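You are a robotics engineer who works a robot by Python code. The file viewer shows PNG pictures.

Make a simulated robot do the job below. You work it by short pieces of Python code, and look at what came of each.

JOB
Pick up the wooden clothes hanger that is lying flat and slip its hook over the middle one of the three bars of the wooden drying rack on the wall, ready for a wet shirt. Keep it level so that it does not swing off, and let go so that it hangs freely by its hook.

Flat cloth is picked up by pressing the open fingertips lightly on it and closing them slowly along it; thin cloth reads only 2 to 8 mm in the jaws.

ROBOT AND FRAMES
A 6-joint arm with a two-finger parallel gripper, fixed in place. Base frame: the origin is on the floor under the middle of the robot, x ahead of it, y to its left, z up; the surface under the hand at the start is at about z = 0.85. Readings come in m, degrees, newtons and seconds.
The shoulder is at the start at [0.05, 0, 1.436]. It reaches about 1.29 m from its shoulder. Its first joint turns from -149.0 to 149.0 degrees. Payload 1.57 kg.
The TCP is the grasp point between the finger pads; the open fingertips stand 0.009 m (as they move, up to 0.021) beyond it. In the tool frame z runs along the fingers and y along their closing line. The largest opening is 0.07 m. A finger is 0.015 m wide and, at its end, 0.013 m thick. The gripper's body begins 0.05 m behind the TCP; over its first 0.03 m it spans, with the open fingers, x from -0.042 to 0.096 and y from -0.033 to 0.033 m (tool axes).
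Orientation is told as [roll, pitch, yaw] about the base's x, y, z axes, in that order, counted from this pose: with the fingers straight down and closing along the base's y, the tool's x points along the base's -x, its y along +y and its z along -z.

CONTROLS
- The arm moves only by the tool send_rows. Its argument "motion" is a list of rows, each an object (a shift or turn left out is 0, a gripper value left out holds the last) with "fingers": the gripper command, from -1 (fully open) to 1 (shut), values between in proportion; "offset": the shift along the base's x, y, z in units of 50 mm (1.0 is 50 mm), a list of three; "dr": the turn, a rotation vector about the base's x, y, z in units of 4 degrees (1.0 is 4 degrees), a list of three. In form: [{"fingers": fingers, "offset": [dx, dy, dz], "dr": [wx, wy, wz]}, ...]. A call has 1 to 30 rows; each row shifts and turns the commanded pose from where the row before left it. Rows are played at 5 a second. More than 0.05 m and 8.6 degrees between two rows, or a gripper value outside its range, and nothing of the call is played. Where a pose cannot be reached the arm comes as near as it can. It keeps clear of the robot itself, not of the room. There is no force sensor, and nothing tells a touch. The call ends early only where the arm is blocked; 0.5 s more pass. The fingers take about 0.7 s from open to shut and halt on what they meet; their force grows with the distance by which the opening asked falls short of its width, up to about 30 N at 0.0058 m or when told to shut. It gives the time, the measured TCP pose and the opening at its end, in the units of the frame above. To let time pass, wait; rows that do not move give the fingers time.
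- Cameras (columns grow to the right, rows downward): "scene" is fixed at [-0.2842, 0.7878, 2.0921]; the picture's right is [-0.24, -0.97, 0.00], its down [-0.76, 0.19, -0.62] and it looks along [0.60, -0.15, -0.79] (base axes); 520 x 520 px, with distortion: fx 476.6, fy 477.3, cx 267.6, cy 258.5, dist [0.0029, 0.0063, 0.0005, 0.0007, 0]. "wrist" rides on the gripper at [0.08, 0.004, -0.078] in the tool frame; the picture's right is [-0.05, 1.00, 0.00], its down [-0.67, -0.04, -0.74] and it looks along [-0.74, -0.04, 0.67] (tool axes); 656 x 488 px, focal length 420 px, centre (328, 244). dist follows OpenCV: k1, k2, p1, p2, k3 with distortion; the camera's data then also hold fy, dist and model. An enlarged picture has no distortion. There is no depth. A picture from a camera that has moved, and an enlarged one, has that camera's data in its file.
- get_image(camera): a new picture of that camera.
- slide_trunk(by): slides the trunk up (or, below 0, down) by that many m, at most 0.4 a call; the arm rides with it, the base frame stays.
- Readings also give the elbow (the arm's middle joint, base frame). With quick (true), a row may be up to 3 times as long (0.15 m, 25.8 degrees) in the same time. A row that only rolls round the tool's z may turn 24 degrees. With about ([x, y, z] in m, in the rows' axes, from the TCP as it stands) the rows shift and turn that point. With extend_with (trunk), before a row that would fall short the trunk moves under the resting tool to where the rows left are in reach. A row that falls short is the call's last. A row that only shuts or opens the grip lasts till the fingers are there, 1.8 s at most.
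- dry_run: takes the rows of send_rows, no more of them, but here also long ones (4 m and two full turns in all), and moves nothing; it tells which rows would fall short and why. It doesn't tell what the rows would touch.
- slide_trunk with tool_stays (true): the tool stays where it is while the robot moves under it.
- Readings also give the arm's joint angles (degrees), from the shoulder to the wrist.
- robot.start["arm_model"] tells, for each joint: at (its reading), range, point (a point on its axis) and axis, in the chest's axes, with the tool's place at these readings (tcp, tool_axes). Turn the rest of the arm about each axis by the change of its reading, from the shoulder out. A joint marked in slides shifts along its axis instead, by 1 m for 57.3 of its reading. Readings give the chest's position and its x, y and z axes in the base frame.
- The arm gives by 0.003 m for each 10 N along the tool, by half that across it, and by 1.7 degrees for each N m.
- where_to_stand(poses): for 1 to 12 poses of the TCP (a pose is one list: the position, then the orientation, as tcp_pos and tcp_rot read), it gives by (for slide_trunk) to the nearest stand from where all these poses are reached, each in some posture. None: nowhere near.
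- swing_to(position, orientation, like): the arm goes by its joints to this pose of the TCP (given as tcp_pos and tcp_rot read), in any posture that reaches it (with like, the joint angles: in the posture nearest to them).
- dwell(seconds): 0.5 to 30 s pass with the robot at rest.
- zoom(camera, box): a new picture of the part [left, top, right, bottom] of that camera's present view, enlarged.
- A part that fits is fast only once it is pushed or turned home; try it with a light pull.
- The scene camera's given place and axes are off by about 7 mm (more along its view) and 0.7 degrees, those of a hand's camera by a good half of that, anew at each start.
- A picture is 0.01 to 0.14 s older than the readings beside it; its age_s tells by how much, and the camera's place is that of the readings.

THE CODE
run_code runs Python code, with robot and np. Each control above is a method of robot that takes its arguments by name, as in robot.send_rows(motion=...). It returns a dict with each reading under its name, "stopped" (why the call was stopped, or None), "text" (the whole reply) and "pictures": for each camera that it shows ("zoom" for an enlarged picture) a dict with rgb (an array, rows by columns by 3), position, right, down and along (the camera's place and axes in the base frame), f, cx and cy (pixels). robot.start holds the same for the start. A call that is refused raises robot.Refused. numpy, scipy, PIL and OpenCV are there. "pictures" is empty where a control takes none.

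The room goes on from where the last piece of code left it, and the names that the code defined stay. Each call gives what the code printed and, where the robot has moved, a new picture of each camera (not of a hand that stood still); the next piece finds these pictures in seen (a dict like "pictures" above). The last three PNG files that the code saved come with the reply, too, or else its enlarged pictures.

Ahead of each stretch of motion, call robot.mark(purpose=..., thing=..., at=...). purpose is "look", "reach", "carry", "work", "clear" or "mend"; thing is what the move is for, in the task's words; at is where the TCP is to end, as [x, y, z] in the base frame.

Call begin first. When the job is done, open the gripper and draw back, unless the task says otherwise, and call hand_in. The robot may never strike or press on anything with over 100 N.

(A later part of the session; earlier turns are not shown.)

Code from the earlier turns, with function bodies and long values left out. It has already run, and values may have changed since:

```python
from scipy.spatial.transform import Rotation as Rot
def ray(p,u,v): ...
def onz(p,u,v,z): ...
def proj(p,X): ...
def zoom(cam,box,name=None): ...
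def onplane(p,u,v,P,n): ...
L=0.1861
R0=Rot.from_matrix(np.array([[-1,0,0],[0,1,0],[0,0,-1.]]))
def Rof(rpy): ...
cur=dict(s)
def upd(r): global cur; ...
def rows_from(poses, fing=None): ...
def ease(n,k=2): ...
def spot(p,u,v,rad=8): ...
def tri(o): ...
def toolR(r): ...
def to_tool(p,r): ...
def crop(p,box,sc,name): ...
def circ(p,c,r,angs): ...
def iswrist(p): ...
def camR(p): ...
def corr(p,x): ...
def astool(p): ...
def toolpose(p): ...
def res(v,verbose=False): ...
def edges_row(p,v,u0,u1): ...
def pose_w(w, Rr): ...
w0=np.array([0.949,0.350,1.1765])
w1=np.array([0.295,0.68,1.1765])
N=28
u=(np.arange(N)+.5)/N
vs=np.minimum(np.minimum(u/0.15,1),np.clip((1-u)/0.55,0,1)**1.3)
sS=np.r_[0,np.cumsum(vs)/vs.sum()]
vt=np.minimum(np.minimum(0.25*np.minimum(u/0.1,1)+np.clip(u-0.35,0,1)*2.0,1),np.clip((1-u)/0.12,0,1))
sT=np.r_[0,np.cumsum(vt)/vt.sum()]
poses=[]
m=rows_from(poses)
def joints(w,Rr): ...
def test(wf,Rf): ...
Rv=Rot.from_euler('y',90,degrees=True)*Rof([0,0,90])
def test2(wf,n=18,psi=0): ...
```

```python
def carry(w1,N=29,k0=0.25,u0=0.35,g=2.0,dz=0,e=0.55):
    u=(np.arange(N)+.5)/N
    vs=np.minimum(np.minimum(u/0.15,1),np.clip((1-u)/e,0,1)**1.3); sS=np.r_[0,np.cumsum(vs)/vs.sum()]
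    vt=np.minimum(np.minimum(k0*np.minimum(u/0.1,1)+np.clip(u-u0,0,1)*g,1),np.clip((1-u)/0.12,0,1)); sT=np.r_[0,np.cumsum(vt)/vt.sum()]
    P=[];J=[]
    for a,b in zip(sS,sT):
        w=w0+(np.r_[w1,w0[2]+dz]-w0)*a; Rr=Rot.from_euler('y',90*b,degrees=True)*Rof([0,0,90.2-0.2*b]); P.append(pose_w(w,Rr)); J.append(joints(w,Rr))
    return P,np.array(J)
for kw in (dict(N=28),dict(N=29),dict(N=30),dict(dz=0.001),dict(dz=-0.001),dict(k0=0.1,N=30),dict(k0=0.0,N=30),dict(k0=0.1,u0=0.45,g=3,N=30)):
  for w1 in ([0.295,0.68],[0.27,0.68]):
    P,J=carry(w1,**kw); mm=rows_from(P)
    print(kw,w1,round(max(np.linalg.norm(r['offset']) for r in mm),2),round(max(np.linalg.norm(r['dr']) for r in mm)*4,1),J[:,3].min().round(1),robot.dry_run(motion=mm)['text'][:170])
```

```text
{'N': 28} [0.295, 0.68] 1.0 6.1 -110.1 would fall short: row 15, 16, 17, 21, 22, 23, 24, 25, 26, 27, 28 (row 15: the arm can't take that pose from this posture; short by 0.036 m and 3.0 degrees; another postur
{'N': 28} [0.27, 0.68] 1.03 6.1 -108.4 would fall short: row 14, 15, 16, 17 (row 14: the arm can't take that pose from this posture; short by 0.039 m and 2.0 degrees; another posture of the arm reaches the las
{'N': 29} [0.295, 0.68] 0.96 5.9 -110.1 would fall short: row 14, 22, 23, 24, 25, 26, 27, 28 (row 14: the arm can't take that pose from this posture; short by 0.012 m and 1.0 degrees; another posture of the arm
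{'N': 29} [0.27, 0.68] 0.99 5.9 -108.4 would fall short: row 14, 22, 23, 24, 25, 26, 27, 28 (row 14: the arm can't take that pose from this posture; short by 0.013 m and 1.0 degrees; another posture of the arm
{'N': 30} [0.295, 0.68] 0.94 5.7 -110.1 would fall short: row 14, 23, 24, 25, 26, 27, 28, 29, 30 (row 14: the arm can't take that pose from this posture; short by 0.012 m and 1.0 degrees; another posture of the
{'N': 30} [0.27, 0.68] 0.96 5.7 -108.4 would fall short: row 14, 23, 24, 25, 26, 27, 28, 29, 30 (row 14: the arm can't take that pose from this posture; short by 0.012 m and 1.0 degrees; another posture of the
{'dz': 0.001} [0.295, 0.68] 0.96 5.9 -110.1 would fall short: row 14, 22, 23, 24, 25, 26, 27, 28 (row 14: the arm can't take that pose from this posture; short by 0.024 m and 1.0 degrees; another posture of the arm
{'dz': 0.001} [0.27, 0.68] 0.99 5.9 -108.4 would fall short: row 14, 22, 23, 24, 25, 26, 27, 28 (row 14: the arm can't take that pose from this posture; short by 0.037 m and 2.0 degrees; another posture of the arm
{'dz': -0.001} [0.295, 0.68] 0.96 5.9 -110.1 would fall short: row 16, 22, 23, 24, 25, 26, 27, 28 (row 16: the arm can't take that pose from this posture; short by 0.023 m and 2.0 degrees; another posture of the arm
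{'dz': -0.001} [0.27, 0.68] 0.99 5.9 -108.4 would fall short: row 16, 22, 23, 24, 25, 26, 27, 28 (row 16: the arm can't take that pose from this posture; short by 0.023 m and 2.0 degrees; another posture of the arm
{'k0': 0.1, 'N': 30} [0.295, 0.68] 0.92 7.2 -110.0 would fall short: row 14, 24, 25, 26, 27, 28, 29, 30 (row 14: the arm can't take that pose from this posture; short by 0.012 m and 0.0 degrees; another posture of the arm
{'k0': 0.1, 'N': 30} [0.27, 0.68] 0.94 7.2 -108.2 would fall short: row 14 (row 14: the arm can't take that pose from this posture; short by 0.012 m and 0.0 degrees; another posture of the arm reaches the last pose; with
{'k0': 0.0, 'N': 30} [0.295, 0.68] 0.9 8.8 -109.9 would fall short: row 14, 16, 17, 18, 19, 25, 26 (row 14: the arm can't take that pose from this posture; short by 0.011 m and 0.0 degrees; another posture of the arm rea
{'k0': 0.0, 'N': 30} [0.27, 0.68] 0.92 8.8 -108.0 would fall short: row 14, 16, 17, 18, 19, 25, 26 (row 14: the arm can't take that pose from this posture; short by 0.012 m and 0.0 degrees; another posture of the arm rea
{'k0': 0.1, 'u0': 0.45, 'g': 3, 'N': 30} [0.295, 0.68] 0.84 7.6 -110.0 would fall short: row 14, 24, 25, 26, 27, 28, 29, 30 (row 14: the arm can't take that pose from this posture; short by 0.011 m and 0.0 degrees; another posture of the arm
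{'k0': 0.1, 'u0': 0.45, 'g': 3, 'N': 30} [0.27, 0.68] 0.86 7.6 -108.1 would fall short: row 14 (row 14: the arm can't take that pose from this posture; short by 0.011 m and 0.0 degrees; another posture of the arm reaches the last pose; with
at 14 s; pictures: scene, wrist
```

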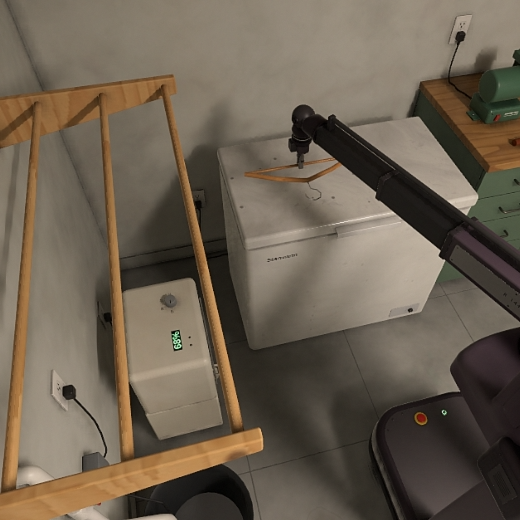

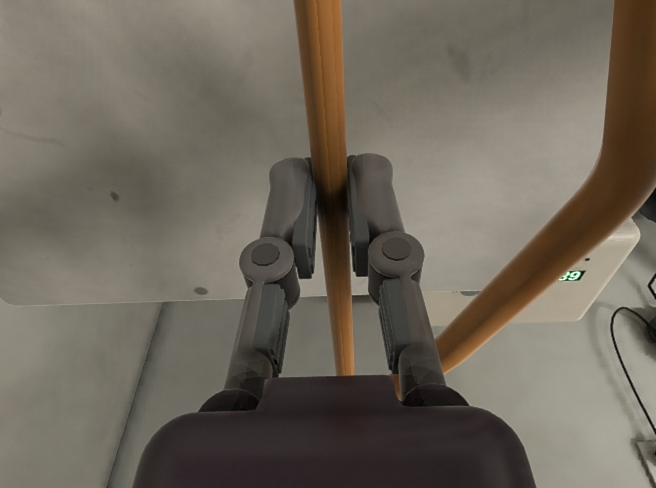

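```python
def polar(w): return np.hypot(w[0]-0.05,w[1]),np.arctan2(w[1],w[0]-0.05)
def carry2(w1,N=29,k0=0.25,u0=0.35,g=2.0,dz=0,e=0.55,rot=90):
    u=(np.arange(N)+.5)/N
    vs=np.minimum(np.minimum(u/0.15,1),np.clip((1-u)/e,0,1)**1.3); sS=np.r_[0,np.cumsum(vs)/vs.sum()]
    vt=np.minimum(np.minimum(k0*np.minimum(u/0.1,1)+np.clip(u-u0,0,1)*g,1),np.clip((1-u)/0.12,0,1)); sT=np.r_[0,np.cumsum(vt)/vt.sum()]
    (r0,f0),(r1,f1)=polar(w0),polar(w1); P=[];J=[]
    for a,b in zip(sS,sT):
        rr,ff=r0+(r1-r0)*a,f0+(f1-f0)*a
        w=np.array([0.05+rr*np.cos(ff),rr*np.sin(ff),w0[2]+dz*a]); Rr=Rot.from_euler('y',rot*b,degrees=True)*Rof([0,0,90.2-0.2*b]); P.append(pose_w(w,Rr)); J.append(joints(w,Rr))
    return P,np.array(J)
for f in (carry2,):
 for kw in (dict(rot=0),dict(N=29),dict(N=30,k0=0.1),dict(dz=0.001),dict(dz=-0.001),dict(dz=-0.002),dict(dz=0.002)):
  for w1 in ([0.295,0.68],[0.27,0.68],[0.3,0.72],[0.33,0.80]):
    P,J=f(w1,**kw); mm=rows_from(P)
    print(kw,w1,round(max(np.linalg.norm(r['offset']) for r in mm),2),round(max(np.linalg.norm(r['dr']) for r in mm)*4,1),J[:,3].min().round(1),robot.dry_run(motion=mm)['text'][:150])
```

```text
{'rot': 0} [0.295, 0.68] 0.93 0.0 -90.0 would fall short: row 16, 28 (row 16: the arm can't take that pose from this posture; short by 0.023 m and 0.0 degrees; another posture of the arm rea
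{'rot': 0} [0.27, 0.68] 0.97 0.0 -90.0 would fall short: row 14 (row 14: the arm can't take that pose from this posture; short by 0.01 m and 0.0 degrees; another posture of the arm reaches 
{'rot': 0} [0.3, 0.72] 0.94 0.0 -90.0 would fall short: row 14 (row 14: the arm can't take that pose from this posture; short by 0.01 m and 0.0 degrees; another posture of the arm reaches 
{'rot': 0} [0.33, 0.8] 0.93 0.0 -90.0 would fall short: row 14 (row 14: the arm can't take that pose from this posture; short by 0.011 m and 0.0 degrees; another posture of the arm reaches
{'N': 29} [0.295, 0.68] 1.0 5.9 -110.0 would fall short: row 13, 15, 16, 17, 18, 22, 23, 24, 25, 26, 27, 28, 29 (row 13: the arm can't take that pose from this posture; short by 0.012 m and
{'N': 29} [0.27, 0.68] 1.04 5.9 -108.2 would fall short: row 10, 12, 13, 14, 16, 20, 21 (row 10: the arm can't take that pose from this posture; short by 0.013 m and 0.0 degrees; another po
{'N': 29} [0.3, 0.72] 1.01 5.9 -109.4 would fall short: row 13, 15, 16, 17, 18 (row 13: the arm can't take that pose from this posture; short by 0.013 m and 1.0 degrees; another posture of
{'N': 29} [0.33, 0.8] 1.01 5.9 -109.5 would fall short: row 15, 16, 17, 18 (row 15: the arm can't take that pose from this posture; short by 0.037 m and 2.0 degrees; another posture of the
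{'N': 30, 'k0': 0.1} [0.295, 0.68] 0.94 7.2 -109.9 would fall short: row 14, 24, 25, 26, 27, 28, 29, 30 (row 14: the arm can't take that pose from this posture; short by 0.012 m and 0.0 degrees; anothe
{'N': 30, 'k0': 0.1} [0.27, 0.68] 0.97 7.2 -108.1 would fall short: row 14 (row 14: the arm can't take that pose from this posture; short by 0.012 m and 0.0 degrees; another posture of the arm reaches
{'N': 30, 'k0': 0.1} [0.3, 0.72] 0.95 7.2 -109.3 would fall short: row 14 (row 14: the arm can't take that pose from this posture; short by 0.012 m and 0.0 degrees; another posture of the arm reaches
{'N': 30, 'k0': 0.1} [0.33, 0.8] 0.97 7.2 -109.4 would fall short: row 14 (row 14: the arm can't take that pose from this posture; short by 0.012 m and 0.0 degrees; another posture of the arm reaches
{'dz': 0.001} [0.295, 0.68] 1.0 5.9 -110.0 would fall short: row 13, 14, 15, 16, 17, 18, 20, 22, 23, 24, 25, 26, 27, 28, 29 (row 13: the arm can't take that pose from this posture; short by 0.0
{'dz': 0.001} [0.27, 0.68] 1.04 5.9 -108.2 would fall short: row 10, 11, 12, 13, 14, 16, 19, 20, 21, 22 (row 10: the arm can't take that pose from this posture; short by 0.025 m and 1.0 degrees
{'dz': 0.001} [0.3, 0.72] 1.01 5.9 -109.4 would fall short: row 13, 14, 15, 16, 17, 18, 20, 24, 25 (row 13: the arm can't take that pose from this posture; short by 0.037 m and 2.0 degrees; an
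{'dz': 0.001} [0.33, 0.8] 1.01 5.9 -109.5 would fall short: row 15, 16, 17, 18, 20, 22, 23, 24, 25, 26, 27, 28, 29 (row 15: the arm can't take that pose from this posture; short by 0.049 m and
{'dz': -0.001} [0.295, 0.68] 1.0 5.9 -110.0 would fall short: row 15, 22, 23, 24, 25, 26, 27, 28, 29 (row 15: the arm can't take that pose from this posture; short by 0.036 m and 2.0 degrees; an
{'dz': -0.001} [0.27, 0.68] 1.04 5.9 -108.2 would fall short: row 12, 13 (row 12: the arm can't take that pose from this posture; short by 0.039 m and 1.0 degrees; another posture of the arm rea
{'dz': -0.001} [0.3, 0.72] 1.01 5.9 -109.4 would fall short: row 15, 16 (row 15: the arm can't take that pose from this posture; short by 0.036 m and 2.0 degrees; another posture of the arm rea
{'dz': -0.001} [0.33, 0.8] 1.01 5.9 -109.5 would fall short: row 15 (row 15: the arm can't take that pose from this posture; short by 0.013 m and 1.0 degrees; another posture of the arm reaches
{'dz': -0.002} [0.295, 0.68] 1.0 5.9 -110.0 would fall short: row 15, 22, 23, 24, 25, 26, 27, 28, 29 (row 15: the arm can't take that pose from this posture; short by 0.024 m and 2.0 degrees; an
{'dz': -0.002} [0.27, 0.68] 1.04 5.9 -108.2 would fall short: row 12, 13 (row 12: the arm can't take that pose from this posture; short by 0.026 m and 1.0 degrees; another posture of the arm rea
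{'dz': -0.002} [0.3, 0.72] 1.01 5.9 -109.4 would fall short: row 15 (row 15: the arm can't take that pose from this posture; short by 0.024 m and 2.0 degrees; another posture of the arm reaches
{'dz': -0.002} [0.33, 0.8] 1.01 5.9 -109.5 every row is in reach
{'dz': 0.002} [0.295, 0.68] 1.0 5.9 -110.0 would fall short: row 13, 14, 15, 16, 17, 18, 20, 21, 22, 23, 24, 25, 26, 27, 28, 29 (row 13: the arm can't take that pose from this posture; short by
{'dz': 0.002} [0.27, 0.68] 1.04 5.9 -108.2 would fall short: row 10, 11, 12, 13, 14, 16, 17, 18, 19, 20, 21, 22, 25 (row 10: the arm can't take that pose from this posture; short by 0.037 m and
{'dz': 0.002} [0.3, 0.72] 1.01 5.9 -109.4 would fall short: row 13, 14, 15, 16, 17, 18, 20, 21, 22, 23, 24, 25, 26 (row 13: the arm can't take that pose from this posture; short by 0.049 m and
{'dz': 0.002} [0.33, 0.8] 1.01 5.9 -109.5 would fall short: row 13, 14, 15, 16, 17, 18, 20, 21, 22, 23, 24, 25, 26, 27, 28, 29 (row 13: the arm can't take that pose from this posture; short by
at 14 s; pictures: scene, wrist
```

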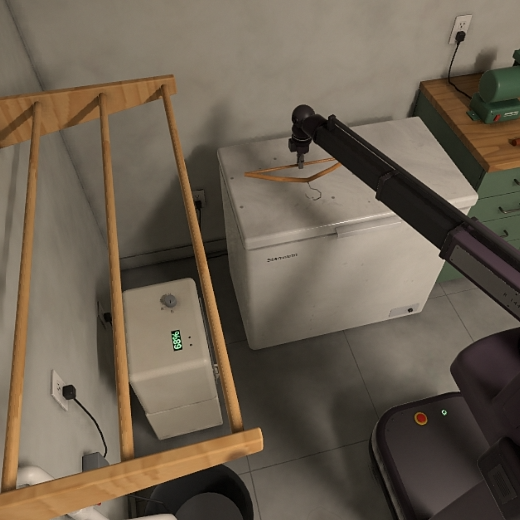

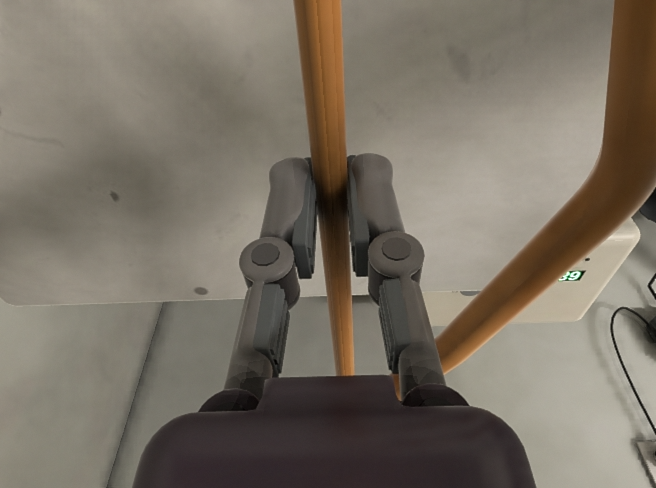

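```python
import re
def nfail(mm):
    t=robot.dry_run(motion=mm)['text']
    if 'every row' in t: return 0
    return len(re.search(r'row ([\d, ]+) \(',t).group(1).split(','))
def withz(P,z0,z1):
    Q=[P[0]]
    for p,Rr in P[1:]:
        sn=-(Rr*R0).as_matrix()[0,2]; Q.append((p+np.array([0,0,z0+z1*sn]),Rr))
    return Q
P,J=carry([0.295,0.69],N=29,rot=0) if False else carry([0.295,0.69],N=29)
for z0 in (-0.003,-0.0025,-0.002,-0.0015,-0.001,-0.0005,0):
    print(z0,[nfail(rows_from(withz(P,z0,z1))) for z1 in (-0.002,-0.001,-0.0005,0,0.0005,0.001,0.002)])
```

```text
-0.003 [9, 9, 9, 9, 9, 9, 9]
-0.0025 [9, 10, 10, 10, 9, 10, 11]
-0.002 [11, 11, 10, 11, 12, 11, 11]
-0.0015 [10, 11, 11, 10, 11, 11, 11]
-0.001 [10, 10, 10, 10, 10, 10, 11]
-0.0005 [7, 8, 8, 8, 8, 8, 8]
0 [8, 8, 8, 8, 8, 8, 9]
at 14 s; pictures: scene, wrist
```

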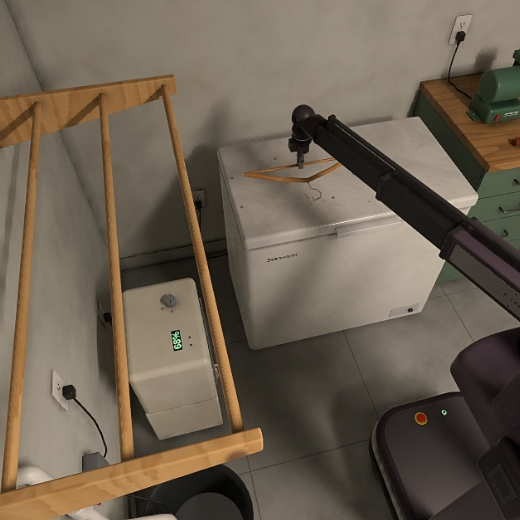

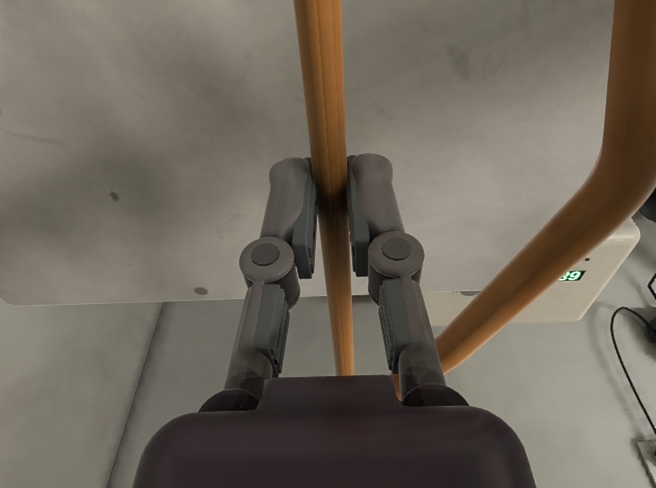

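```python
def fails(mm):
    t=robot.dry_run(motion=mm)['text']
    if 'every row' in t: return 'ok'
    return re.search(r'row ([\d, ]+) \(',t).group(1)+' | '+re.search(r'short by (.*?) degrees',t).group(1)
print(cur['chest axes'],cur['elbow'])
for dz in (-0.012,-0.008,-0.005,-0.003,-0.002,-0.001,0.001,0.002,0.003,0.005,0.008,0.012): print(dz,fails([dict(offset=[0,0,dz/0.05])]))
for z0 in (-0.003,-0.002,-0.001,-0.0005,0.001): print(z0,fails(rows_from(withz(P,z0,0))))
for dz in (-0.001,-0.002,-0.003,-0.004,-0.006):
    for w1 in ([0.295,0.69],[0.28,0.69],[0.26,0.69]):
        print(dz,w1,fails(rows_from(carry(w1,N=29,dz=dz)[0])),'  arc:',fails(rows_from(carry2(w1,N=30,dz=dz)[0])))
```

```text
[[1.0, 0.0, -0.0002], [0.0, 1.0, -0.0001], [0.0002, 0.0001, 1.0]] [0.8571, 0.312, 1.1759]
-0.012 1 | 0.012 m and 0.0
-0.008 1 | 0.008 m and 0.0
-0.005 1 | 0.005 m and 0.0
-0.003 ok
-0.002 ok
-0.001 ok
0.001 ok
0.002 ok
0.003 1 | 0.003 m and 0.0
0.005 1 | 0.005 m and 0.0
0.008 1 | 0.008 m and 0.0
0.012 1 | 0.012 m and 0.0
-0.003 1, 14, 22, 23, 24, 25, 26, 27, 28 | 0.004 m and 0.0
-0.002 5, 12, 14, 18, 21, 23, 24, 25, 26, 27, 28 | 0.044 m and 1.0
-0.001 5, 13, 16, 21, 23, 24, 25, 26, 27, 28 | 0.011 m and 0.0
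-0.0005 16, 22, 23, 24, 25, 26, 27, 28 | 0.034 m and 3.0
0.001 14, 22, 23, 24, 25, 26, 27, 28 | 0.036 m and 2.0
-0.001 [0.295, 0.69] 16, 22, 23, 24, 25, 26, 27, 28 | 0.023 m and 2.0   arc: 16, 23, 24, 25, 26, 27, 28, 29 | 0.023 m and 2.0
-0.001 [0.28, 0.69] 16, 22, 23, 24, 25, 26, 27, 28 | 0.023 m and 2.0   arc: 16, 23, 24, 25, 26, 27, 28, 29 | 0.035 m and 2.0
-0.001 [0.26, 0.69] 16 | 0.024 m and 2.0   arc: 14, 15, 16 | 0.039 m and 2.0
-0.002 [0.295, 0.69] 16, 22, 23, 24, 25, 26, 27, 28 | 0.012 m and 1.0   arc: 23, 24, 25, 26, 27, 28, 29 | 0.029 m and 6.0
-0.002 [0.28, 0.69] 16, 22, 23, 24, 25, 26, 27, 28 | 0.012 m and 1.0   arc: ok
-0.002 [0.26, 0.69] 16 | 0.012 m and 1.0   arc: 14 | 0.026 m and 1.0
-0.003 [0.295, 0.69] 22, 23, 24, 25, 26, 27, 28 | 0.026 m and 5.0   arc: 23, 24, 25, 26, 27, 28, 29, 30 | 0.029 m and 6.0
-0.003 [0.28, 0.69] ok   arc: ok
-0.003 [0.26, 0.69] ok   arc: ok
-0.004 [0.295, 0.69] 9, 14, 22, 23, 24, 25, 26, 27, 28 | 0.012 m and 0.0   arc: 6, 14, 23, 24, 25, 26, 27, 28, 29, 30 | 0.012 m and 0.0
-0.004 [0.28, 0.69] 9, 14, 22, 23, 24, 25, 26, 27, 28 | 0.012 m and 0.0   arc: 6, 14, 23, 24, 25, 26, 27, 28, 29, 30 | 0.012 m and 0.0
-0.004 [0.26, 0.69] 9, 14, 22, 23, 24, 25, 26, 27, 28 | 0.012 m and 0.0   arc: ok
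-0.006 [0.295, 0.69] 5, 16, 22, 23, 24, 25, 26, 27, 28 | 0.011 m and 0.0   arc: 5, 16, 20, 23, 24, 25, 26, 27, 28, 29, 30 | 0.012 m and 0.0
-0.006 [0.28, 0.69] 5, 16, 22, 23, 24, 25, 26, 27, 28 | 0.012 m and 0.0   arc: 5, 16, 23, 24, 25, 26, 27, 28, 29, 30 | 0.012 m and 0.0
-0.006 [0.26, 0.69] 5, 16, 22, 23, 24, 25, 26, 27, 28 | 0.012 m and 0.0   arc: 7, 9, 18, 20, 21, 25, 26, 27, 28, 29, 30 | 0.021 m and 1.0
at 14 s; pictures: scene, wrist
```

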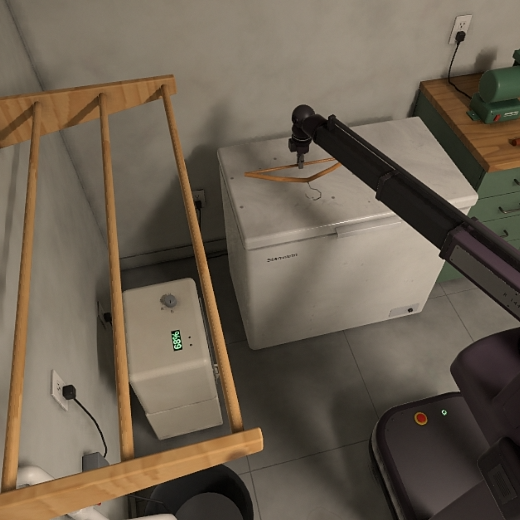

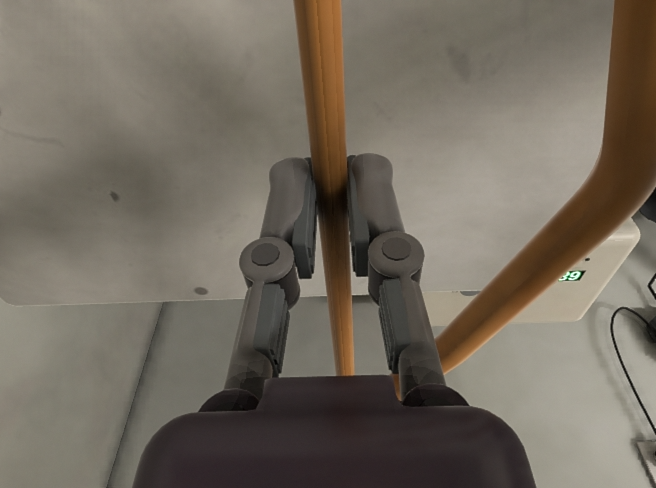

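```python
P,J=carry([0.28,0.69],N=29,dz=-0.003); m=rows_from(P)
print(fails(m),max(np.linalg.norm(r['offset']) for r in m),P[-1][0])
robot.mark(purpose='carry',thing='wooden clothes hanger to the drying rack',at=[float(x) for x in P[-1][0]])
r=upd(robot.send_rows(motion=m)); print(r['text'])
WG=robot.get_image(camera='wrist')['pictures']['wrist']; print(toolpose(WG))
```

```text
ok 0.9799709545536934 [0.0939 0.69   1.1735]
{'stopped': None, 'time': 14.9, 'tcp_pos': [0.9037, 0.3707, 0.9902], 'tcp_rot': [2.3, 0.1, 90.2], 'opening': 0.0096, 'joint angles': [-23.3, 0.0, 12.1, 14.1, 0.9, -92.3, -66.9], 'chest position': [0.0005, -0.0009, 1.1769]}
time: 14.9
tcp_pos: [0.9037, 0.3707, 0.9902]
tcp_rot: [2.3, 0.1, 90.2]
opening: 0.0096
joint angles: [-23.3, 0.0, 12.1, 14.1, 0.9, -92.3, -66.9]
elbow: [0.8167, 0.3308, 1.1734]
out of reach, approached as far as the arm can: row 4 (row 4: the arm can't take that pose from this posture; short by 0.038 m and 1.0 degrees)
joints allow a turn about the tool's z of: [240.0, -100.0]
trunk travel left (down, up): [-0.671, 0.299]
chest position: [0.0005, -0.0009, 1.1769]
chest axes: [[1.0, 0.0, -0.0002], [0.0, 1.0, 0.0], [0.0002, 0.0, 1.0]]
(array([0.9027, 0.3713, 0.9912]), array([[ 0.0026, -0.9991, -0.0429],
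       [-1.    , -0.0027,  0.0015],
       [-0.0016,  0.0429, -0.9991]]))
at 15 s; pictures: scene, wrist
```

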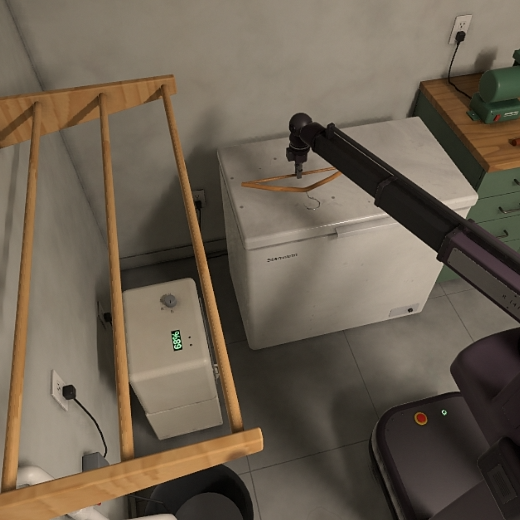

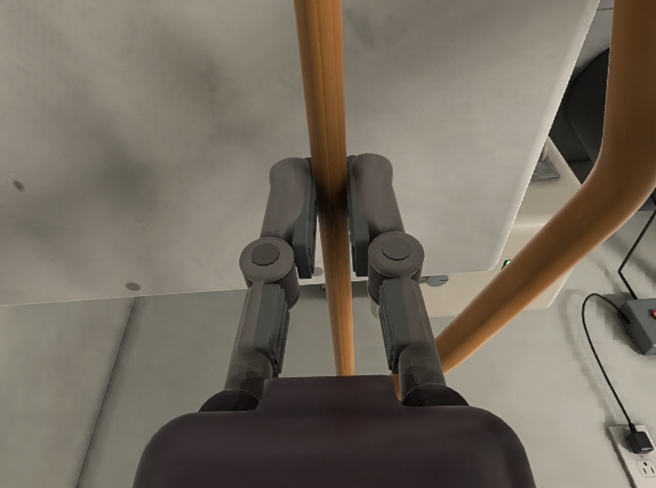

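```python
dzs=np.arange(-0.004,0.00401,0.00025)
def window(prefix,off,dr=(0,0,0),dzs=dzs):
    out=''
    for dz in dzs:
        t=fails(prefix+[dict(offset=[off[0]/0.05,off[1]/0.05,(off[2]+dz)/0.05],dr=list(dr))])
        out+='.' if t=='ok' else 'X'
    return out
print(' '*16+'|')
for off in ([-0.01,0,0],[-0.04,0.02,0],[0.04,0,0],[0,0.04,0],[0,-0.04,0],[-0.2,0.1,0],[-0.3,0.2,0]):
    print(window([],off),off)
print(window([],[-0.01,0,0],dzs=np.arange(-0.06,0.0601,0.004)))
```

```text
|
XX...................XXXXXXXXXXXX [-0.01, 0, 0]
...................XXXXXXXXXXXXXX [-0.04, 0.02, 0]
....................XXXXXXXXXXXXX [0.04, 0, 0]
....................XXXXXXXXXXXXX [0, 0.04, 0]
....................XXXXXXXXXXXXX [0, -0.04, 0]
XXX............XXXXXXXXXXXXXXXXXX [-0.2, 0.1, 0]
...............XXXXXXXXXXXXXXXXXX [-0.3, 0.2, 0]
XXXXXXXXXXXXXXX.XXXXXXXXXXXXXXX
at 15 s; pictures: scene, wrist
```

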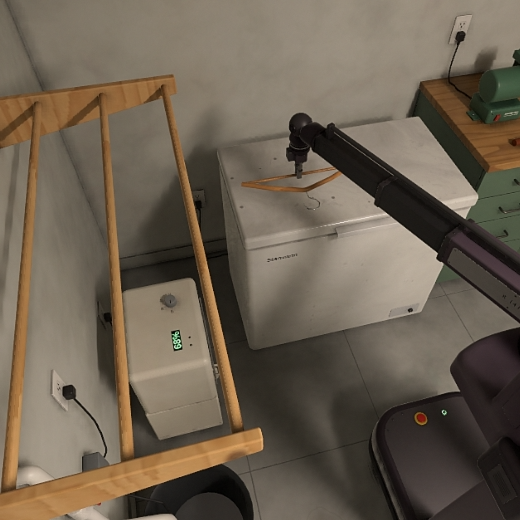

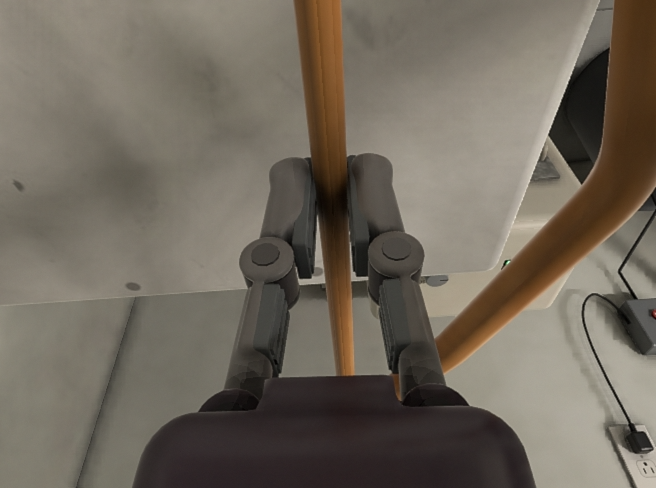

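```python
tp,Rt=toolpose(WG); Rc=Rot.from_matrix(Rt)*R0.inv()
print(Rc.as_euler('xyz',degrees=True), tp-L*Rt[:,2])
for n,st in ((15,0.04),(30,0.02)):
  for z0 in (-0.003,-0.0025,-0.002,-0.0015,-0.001,-0.0005,0):
    mm=[dict(offset=[-0.89*st/0.05,0.45*st/0.05,(z0 if i==0 else 0)/0.05]) for i in range(n)]
    print(st,z0,fails(mm))
for st in (0.04,):
  for sl in (-0.0004,-0.0003,-0.0002,-0.0001,0.0001):
    mm=[dict(offset=[-0.89*st/0.05,0.45*st/0.05,(sl+(-0.0012 if i==0 else 0))/0.05]) for i in range(15)]
    print('slope',sl,fails(mm))
```

```text
[ 2.4592 -0.0944 90.1494] [0.9107 0.371  1.1771]
0.04 -0.003 14 | 0.01 m and 0.0
0.04 -0.0025 14 | 0.02 m and 0.0
0.04 -0.002 14 | 0.03 m and 0.0
0.04 -0.0015 14 | 0.04 m and 0.0
0.04 -0.001 13 | 0.02 m and 0.0
0.04 -0.0005 12 | 0.011 m and 0.0
0.04 0 2, 14 | 0.01 m and 0.0
0.02 -0.003 ok
0.02 -0.0025 16 | 0.011 m and 0.0
0.02 -0.002 14 | 0.01 m and 0.0
0.02 -0.0015 14 | 0.02 m and 0.0
0.02 -0.001 13 | 0.01 m and 0.0
0.02 -0.0005 12 | 0.011 m and 0.0
0.02 0 8, 16 | 0.01 m and 0.0
slope -0.0004 9 | 0.02 m and 0.0
slope -0.0003 ok
slope -0.0002 ok
slope -0.0001 14 | 0.02 m and 0.0
slope 0.0001 12, 14 | 0.031 m and 0.0
at 15 s; pictures: scene, wrist
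```

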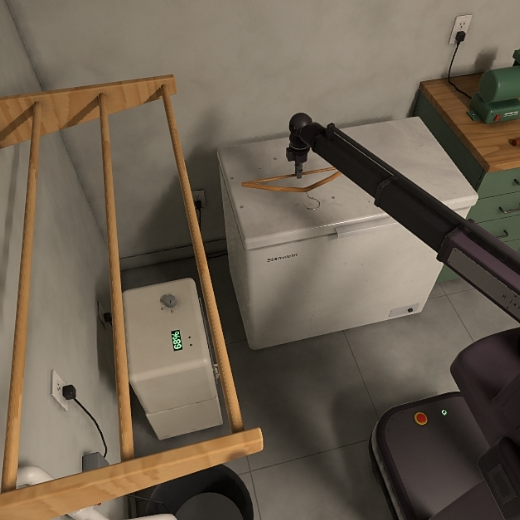

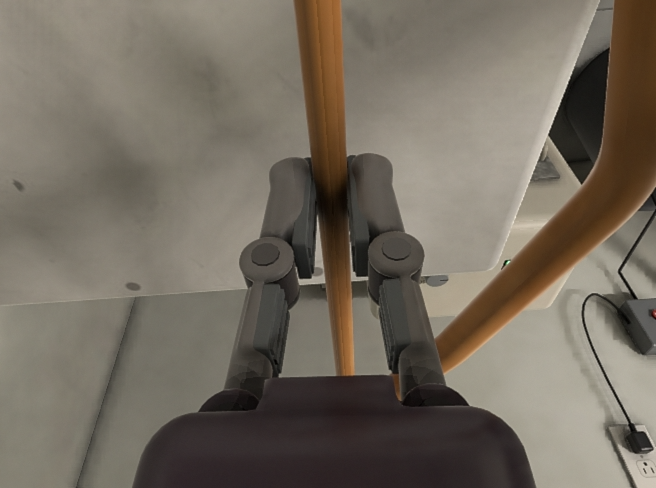

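```python
def fk(j,zw):
    phi=np.radians(-j[0]); w=np.array([0.05+j[1]*np.cos(phi),j[1]*np.sin(phi),zw])
    M=Rot.from_euler('z',phi)*Rot.from_euler('x',j[2],degrees=True)*Rot.from_euler('y',-(j[3]+90),degrees=True)*Rot.from_euler('z',-j[4],degrees=True)
    return w,M
ja=joints([0.9107,0.371,1.177],Rc); jb=joints([0.28,0.69,1.177],Rv); print(ja,jb)
HP=np.array([[0.2,0,0.017],[-0.2,0,0.017],[0,0.183,0.017],[0.1,0.055,0.017],[0.1,0,0.017]])
for t in np.linspace(0,1,11):
    j=ja+(jb-ja)*t; w,M=fk(j,1.177); Rt_=(M*R0).as_matrix(); tcp=w+L*Rt_[:,2]; X=tcp+HP@Rt_.T
    o=np.array([0.05,0,1.177]); d=(w-o)/np.linalg.norm(w-o); e=X-o; dist=np.linalg.norm(e-np.outer(np.clip(e@d,0,j[1]),d),axis=1)
    print(round(t,1),tcp,'tilt',np.degrees(np.arcsin(Rt_[2,0])).round(1),'minz',X[:,2].min().round(3),'hook',X[2],'arm',dist.min().round(3))
print(Rv.as_euler('xyz',degrees=True))
```

```text
[-23.3182   0.9373   1.0548 -92.2236 -66.8127] [ -71.5651    0.7273   90.     -108.4349    0.    ]
0.0 [0.9027 0.3713 0.9911] tilt -0.1 minz 0.974 hook [0.7192 0.3708 0.9819] arm 0.209
0.1 [0.8318 0.4546 0.9941] tilt -6.7 minz 0.954 hook [0.6483 0.4595 1.0036] arm 0.205
0.2 [0.7537 0.5277 1.0017] tilt -11.9 minz 0.945 hook [0.5729 0.5345 1.0341] arm 0.198
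0.3 [0.6701 0.5896 1.0135] tilt -15.3 minz 0.946 hook [0.4957 0.5951 1.0715] arm 0.191
0.4 [0.5829 0.6394 1.0294] tilt -16.9 minz 0.958 hook [0.4196 0.6411 1.1138] arm 0.185
0.5 [0.4941 0.6768 1.0487] tilt -16.7 minz 0.979 hook [0.3469 0.6733 1.1587] arm 0.18
0.6 [0.4058 0.7018 1.0711] tilt -15.0 minz 1.01 hook [0.2794 0.6933 1.2042] arm 0.175
0.7 [0.32   0.7146 1.0958] tilt -12.0 minz 1.047 hook [0.2185 0.7029 1.2486] arm 0.168
0.8 [0.2383 0.7162 1.1221] tilt -8.2 minz 1.089 hook [0.1646 0.7043 1.29  ] arm 0.152
0.9 [0.1626 0.7075 1.1495] tilt -4.0 minz 1.133 hook [0.1176 0.6993 1.3275] arm 0.139
1.0 [0.0939 0.69   1.177 ] tilt 0.0 minz 1.177 hook [0.0769 0.69   1.36  ] arm 0.129
[90.  0. 90.]
at 15 s; pictures: none, as the robot has not moved
```

```python
robot.mark(purpose='carry',thing='wooden clothes hanger to the drying rack',at=[0.094,0.69,1.1765])
try:
    r=upd(robot.swing_to(position=[0.094,0.69,1.1765],orientation=[90,0,90],like=[-71.6,0,6.0,8.1,90,-108.4,0])); print(r['text'])
    WH=robot.get_image(camera='wrist')['pictures']['wrist']; print(toolpose(WH))
except robot.Refused as e: print('refused',e)
```

```text
refused it found no way there; nothing moved
at 15 s; pictures: scene, wrist
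```

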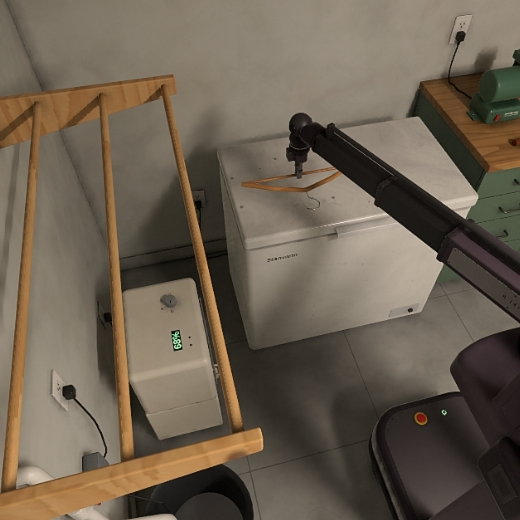

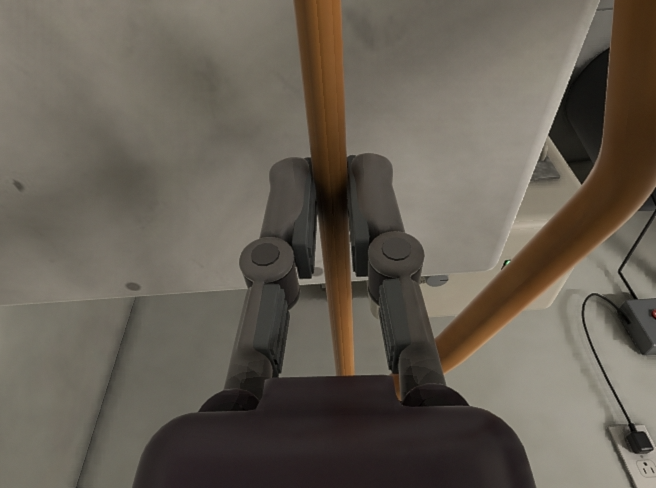

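```python
def wts(p,rpy):
    t=robot.where_to_stand(poses=[[float(a) for a in list(p)+list(rpy)]])['text']; return t.replace('by: ','')
for z in np.arange(1.166,1.188,0.001): print(round(z,4),wts([0.094,0.69,z],[90,0,90]),wts([0.094,0.69,z-L],[0,0,90]),wts([0.9,0.37,z-L],[0,0,90]))
for x in (0.0,0.05,0.1,0.15,0.2): print(x,joints([x+L,0.69,0],Rv)[3].round(1),wts([x,0.69,1.1765],[90,0,90]))
```

```text
1.166 None None None
1.167 None None None
1.168 None None None
1.169 None None None
1.17 None None None
1.171 None None None
1.172 None None None
1.173 None None None
1.174 None None None
1.175 0.0 0.0 0.0
1.176 0.0 0.0 0.0
1.177 0.0 0.0 0.0
1.178 0.0 None None
1.179 None None None
1.18 None None None
1.181 None None None
1.182 None None None
1.183 None None None
1.184 None None None
1.185 None None None
1.186 None None None
1.187 None None None
1.188 None None None
0.0 -101.2 0.0
0.05 -105.1 0.0
0.1 -108.9 0.0
0.15 -112.5 0.0
0.2 -116.0 None
at 15 s; pictures: scene, wrist
```

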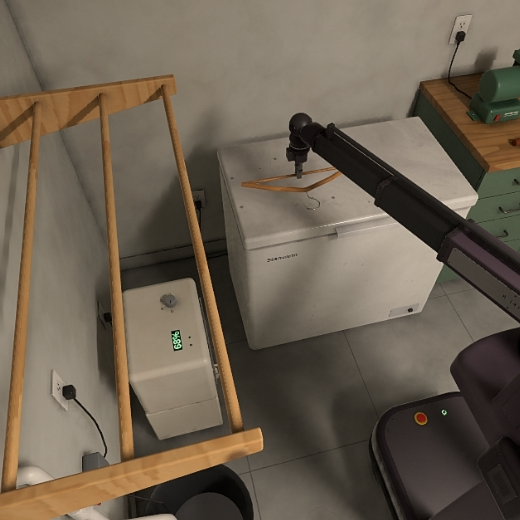

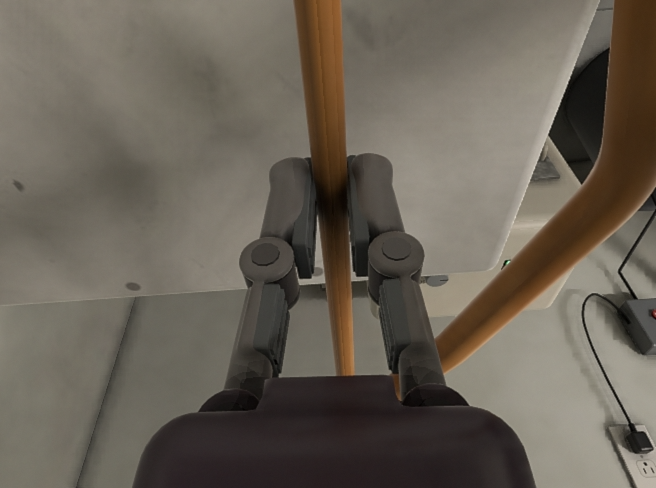

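```python
robot.mark(purpose='carry',thing='wooden clothes hanger to the drying rack',at=[0.094,0.69,1.1762])
for z in (1.1762,1.1759,1.1768,1.1756,1.1771):
    try:
        r=upd(robot.swing_to(position=[0.094,0.69,z],orientation=[90,0,90],like=[-71.6,0,6.1,8.1,90,-108.4,0])); print(z,r['text'])
        WH=robot.get_image(camera='wrist')['pictures']['wrist']; print(toolpose(WH)); break
    except robot.Refused as e: print(z,'refused',e)
```

```text
1.1762 refused it found no way there; nothing moved
1.1759 refused it found no way there; nothing moved
1.1768 refused it found no way there; nothing moved
1.1756 refused it found no way there; nothing moved
1.1771 refused it found no way there; nothing moved
at 15 s; pictures: scene, wrist
```

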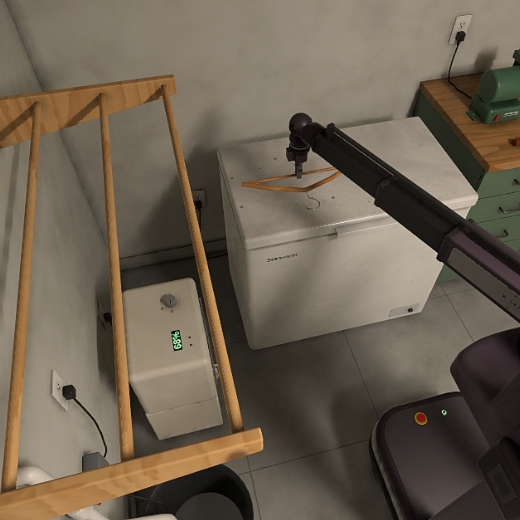

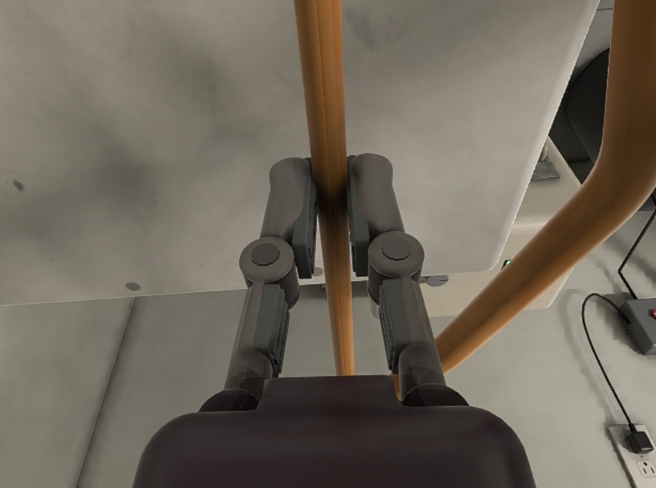

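```python
def lastwin(prefix,off,dzs=np.arange(-0.008,0.00401,0.0005)):
    out=''; n=len(prefix)+1
    for dz in dzs:
        t=fails(prefix+[dict(offset=[off[0]/0.05,off[1]/0.05,(off[2]+dz)/0.05])])
        out+='.' if t=='ok' or str(n) not in t.split(' | ')[0].split(', ') else 'X'
    return out
print(' '*16+'|')
for n in (0,1,4,8,12,13,14,20): print(lastwin([dict(offset=[0,0,0])]*n,[-0.04,0.02,0]),'zeros',n)
for n in range(0,17,2): print(lastwin([dict(offset=[-0.89*0.4,0.45*0.4,0])]*n,[-0.0178,0.009,0]),'0.02 steps',n)
for n in range(0,17,2): print(lastwin([dict(offset=[-0.89*0.8,0.45*0.8,0])]*n,[-0.0178,0.009,0]),'0.04 steps',n)
```

```text
|
XXXXXXXX..........XXXXXXX zeros 0
XXXXXXXXX..........XXXXXX zeros 1
XXXXXXXXXXXXX..........XX zeros 4
XXXXXXXXXXXX..........XXX zeros 8
XXXXXXXX..........XXXXXXX zeros 12
XXXXXX..........XXXXXXXXX zeros 13
XXXXXXXXX..........XXXXXX zeros 14
XXXXX..........XXXXXXXXXX zeros 20
XXXXXXXXX..........XXXXXX 0.02 steps 0
XXXXXXXX..........XXXXXXX 0.02 steps 2
XXXXXXXX..........XXXXXXX 0.02 steps 4
XXXXXXX..........XXXXXXXX 0.02 steps 6
XXXXXXXXXXXX..........XXX 0.02 steps 8
XXXXXXXXXXX..........XXXX 0.02 steps 10
XXXXXXXXXX..........XXXXX 0.02 steps 12
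XXXXXXXX..........XXXXXXX 0.02 steps 14
XXXXXXXXXXXX..........XXX 0.02 steps 16
XXXXXXXXX..........XXXXXX 0.04 steps 0
XXXXXXXXXXXX..........XXX 0.04 steps 2
XXXXXXXXXXXXX..........XX 0.04 steps 4
XXXXXXXXXXXXX..........XX 0.04 steps 6
XXXXXXXXXXXX..........XXX 0.04 steps 8
XXXXXXXXXXXX..........XXX 0.04 steps 10
XXXXXXXXX..........XXXXXX 0.04 steps 12
XXXXXXXXXXXXX..........XX 0.04 steps 14
XXXXXXXXXXX..........XXXX 0.04 steps 16
at 15 s; pictures: scene, wrist
```

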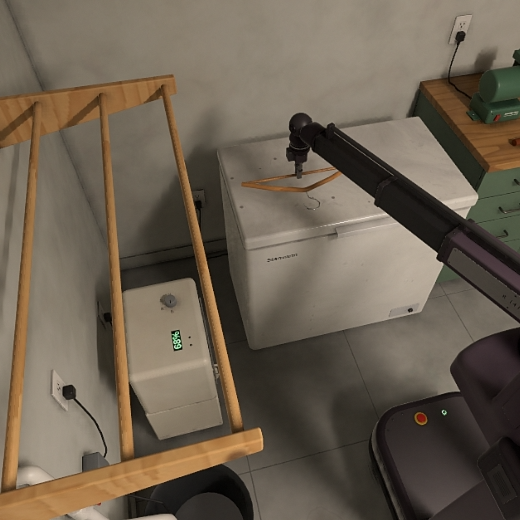

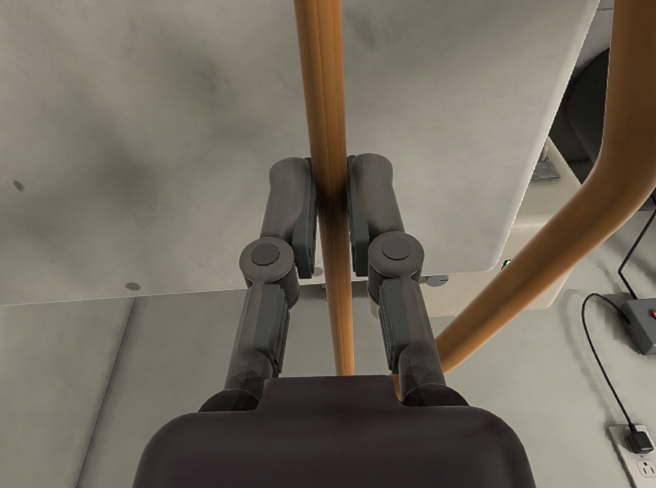

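```python
Rg0=Rof([0,0,90])
def state():
    W=robot.get_image(camera='wrist')['pictures']['wrist']; tp,Rt=toolpose(W)
    return W,tp,Rot.from_matrix(Rt)*R0.inv(),tp-L*Rt[:,2]
def carry3(wa,Ra,w1,z0,vmax=0.047,rmax=7.5):
    th0=np.degrees(np.arctan2(-(Ra*R0).as_matrix()[0,2],-(Ra*R0).as_matrix()[2,2]))
    a=np.linspace(0,1,400); W_=wa+(np.r_[w1,wa[2]]-wa)*a[:,None]
    ph=np.arctan2(W_[:,1],W_[:,0]-0.05)
    lim=np.degrees(np.arcsin(np.clip(np.cos(np.arctan2(w1[1],w1[0]-0.05))/np.cos(ph),0,1)))
    frac=(lim-lim[0])/(90-lim[0]); frac=0.75*frac+0.25*a**3
    th=th0+(90-th0)*frac
    Ps=[pose_w(w,Rot.from_euler('y',t,degrees=True)*Rg0) for w,t in zip(W_,th)]
    pp=np.array([p for p,_ in Ps]); cost=np.r_[0,np.cumsum(np.maximum(np.linalg.norm(np.diff(pp,axis=0),axis=1)/vmax,np.abs(np.diff(th))/rmax))]
    n=int(np.ceil(cost[-1]))+2; T=ease(n,3)*cost[-1]
    out=[pose_w(wa,Ra)]; Js=[]
    for c in T[1:]:
        w=np.array([np.interp(c,cost,W_[:,k]) for k in range(3)])+np.array([0,0,z0]); Rr=Rot.from_euler('y',np.interp(c,cost,th),degrees=True)*Rg0
        out.append(pose_w(w,Rr)); Js.append(joints(w,Rr))
    return out,np.array(Js)
W,tp,Rc,wc=state()
P,J=carry3(wc,Rc,[0.28,0.69],-0.0008); m=rows_from(P)
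print(len(m),max(np.linalg.norm(r['offset']) for r in m),max(np.linalg.norm(r['dr']) for r in m)*4,J[:,3].min())
print([round(np.linalg.norm(r['offset']),2) for r in m],[round(np.linalg.norm(r['dr'])*4,1) for r in m])
for z0 in (-0.002,-0.0015,-0.001,-0.0008,-0.0005,0,0.0005): print(z0,fails(rows_from(carry3(wc,Rc,[0.28,0.69],z0)[0])))
```

```text
24 0.9343734324968725 7.455112179932343 -108.46877003711532
[np.float64(0.31), np.float64(0.62), np.float64(0.93), np.float64(0.93), np.float64(0.93), np.float64(0.93), np.float64(0.93), np.float64(0.93), np.float64(0.93), np.float64(0.93), np.float64(0.93), np.float64(0.93), np.float64(0.93), np.float64(0.93), np.float64(0.93), np.float64(0.93), np.float64(0.93), np.float64(0.88), np.float64(0.76), np.float64(0.66), np.float64(0.58), np.float64(0.52), np.float64(0.33), np.float64(0.16)] [np.float64(0.2), np.float64(0.2), np.float64(0.5), np.float64(0.6), np.float64(0.8), np.float64(1.0), np.float64(1.3), np.float64(1.6), np.float64(2.0), np.float64(2.4), np.float64(2.8), np.float64(3.3), np.float64(3.8), np.float64(4.4), np.float64(5.1), np.float64(5.9), np.float64(6.8), np.float64(7.4), np.float64(7.5), np.float64(7.5), np.float64(7.5), np.float64(7.5), np.float64(5.0), np.float64(2.5)]
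-0.002 14, 16, 18, 20, 21, 22, 23, 24 | 0.047 m and 4.0
-0.0015 13, 16, 19, 20, 21, 22, 23, 24 | 0.012 m and 1.0
-0.001 13, 16, 18, 19, 21, 22, 23, 24 | 0.035 m and 3.0
-0.0008 13, 15, 16, 17, 18, 19, 20, 21, 22, 23, 24 | 0.047 m and 4.0
-0.0005 13, 15, 16, 17, 18, 19, 20, 21, 22, 23, 24 | 0.047 m and 4.0
0 12, 14, 16, 18, 19, 20, 21, 22, 23, 24 | 0.048 m and 3.0
0.0005 2, 14, 16, 18, 20, 21, 22, 23, 24 | 0.011 m and 0.0
at 15 s; pictures: scene, wrist
```

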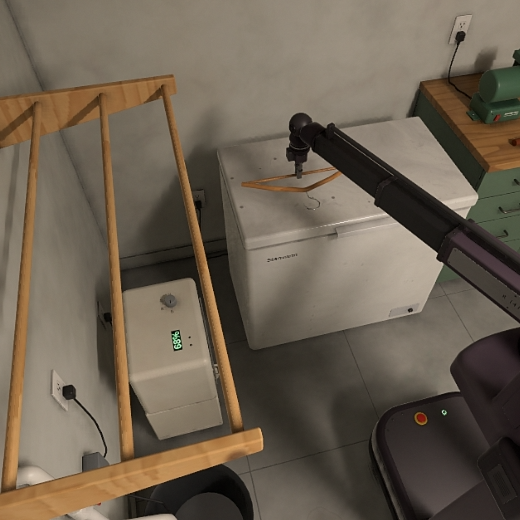

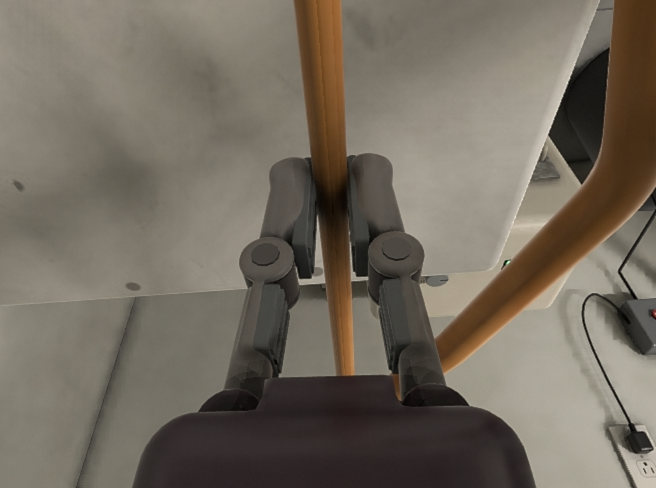

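```python
P,J=carry3(wc,Rc,[0.28,0.69],0.0)
def greedy(P,verbose=True,dzs=np.arange(-0.008,0.00801,0.001)):
    Q=[P[0]]; zsel=[]; last=0
    for i in range(1,len(P)):
        ok=[]
        for dz in dzs:
            t=fails(rows_from(Q+[(P[i][0]+np.array([0,0,dz]),P[i][1])]))
            ok.append(t=='ok' or str(i) not in t.split(' | ')[0].split(', '))
        ok=np.array(ok); c=dzs[ok].mean() if ok.any() else last; last=c
        if verbose: print(i,''.join('.' if o else 'X' for o in ok),round(c*1000,1),J[i-1].round(2))
        Q.append((P[i][0]+np.array([0,0,c]),P[i][1])); zsel.append(c)
    return Q,zsel
Q,zsel=greedy(P)
```

```text
1 XXXXX.....XXXXXXX -1.0 [-24.04   0.93   1.05 -92.35 -65.94]
2 XXXX.....XXXXXXXX -2.0 [-25.53   0.91   1.21 -92.54 -64.44]
3 XXXXX.....XXXXXXX -1.0 [-27.87   0.88   1.53 -92.89 -62.09]
4 XXXX.....XXXXXXXX -2.0 [-30.32   0.86   1.96 -93.35 -59.62]
5 XXXXX.....XXXXXXX -1.0 [-32.89   0.83   2.55 -93.93 -57.03]
6 XXXXX.....XXXXXXX -1.0 [-35.55   0.81   3.33 -94.65 -54.31]
7 XXXXX.....XXXXXXX -1.0 [-38.3    0.79   4.38 -95.52 -51.49]
8 XXXX.....XXXXXXXX -2.0 [-41.11   0.78   5.73 -96.53 -48.57]
9 XXXX.....XXXXXXXX -2.0 [-43.96   0.76   7.45 -97.66 -45.54]
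10 XXXX.....XXXXXXXX -2.0 [-46.83   0.75   9.61 -98.9  -42.42]
11 XXXX.....XXXXXXXX -2.0 [ -49.69    0.74   12.26 -100.21  -39.21]
12 XXX.....XXXXXXXXX -3.0 [ -52.53    0.73   15.46 -101.55  -35.9 ]
13 XX.....XXXXXXXXXX -4.0 [ -55.31    0.73   19.28 -102.88  -32.5 ]
14 .....XXXXXXXXXXXX -6.0 [ -58.      0.72   23.81 -104.16  -29.  ]
15 ......XXXXXXXXXXX -5.5 [ -60.59    0.72   29.11 -105.33  -25.4 ]
16 ....XXXXXXXXXXXXX -6.5 [ -63.06    0.72   35.31 -106.37  -21.7 ]
17 .....XXXXXXXXXXXX -6.0 [ -65.37    0.72   42.54 -107.23  -17.88]
18 .....XXXXXXXXXXXX -6.0 [ -67.36    0.72   50.49 -107.84  -14.18]
19 .....XXXXXXXXXXXX -6.0 [ -68.9     0.72   58.44 -108.2   -10.86]
20 .......XXXXXXXXXX -5.0 [ -70.06    0.72   66.36 -108.38   -7.86]
21 ......XXXXXXXXXXX -5.5 [ -70.89    0.73   74.26 -108.45   -5.1 ]
22 .......XXXXXXXXXX -5.0 [ -71.39    0.73   82.14 -108.45   -2.5 ]
23 .......XXXXXXXXXX -5.0 [ -71.51    0.73   87.38 -108.47   -0.83]
24 .......XXXXXXXXXX -5.0 [ -71.57    0.73   90.   -108.43    0.  ]
at 15 s; pictures: scene, wrist
```

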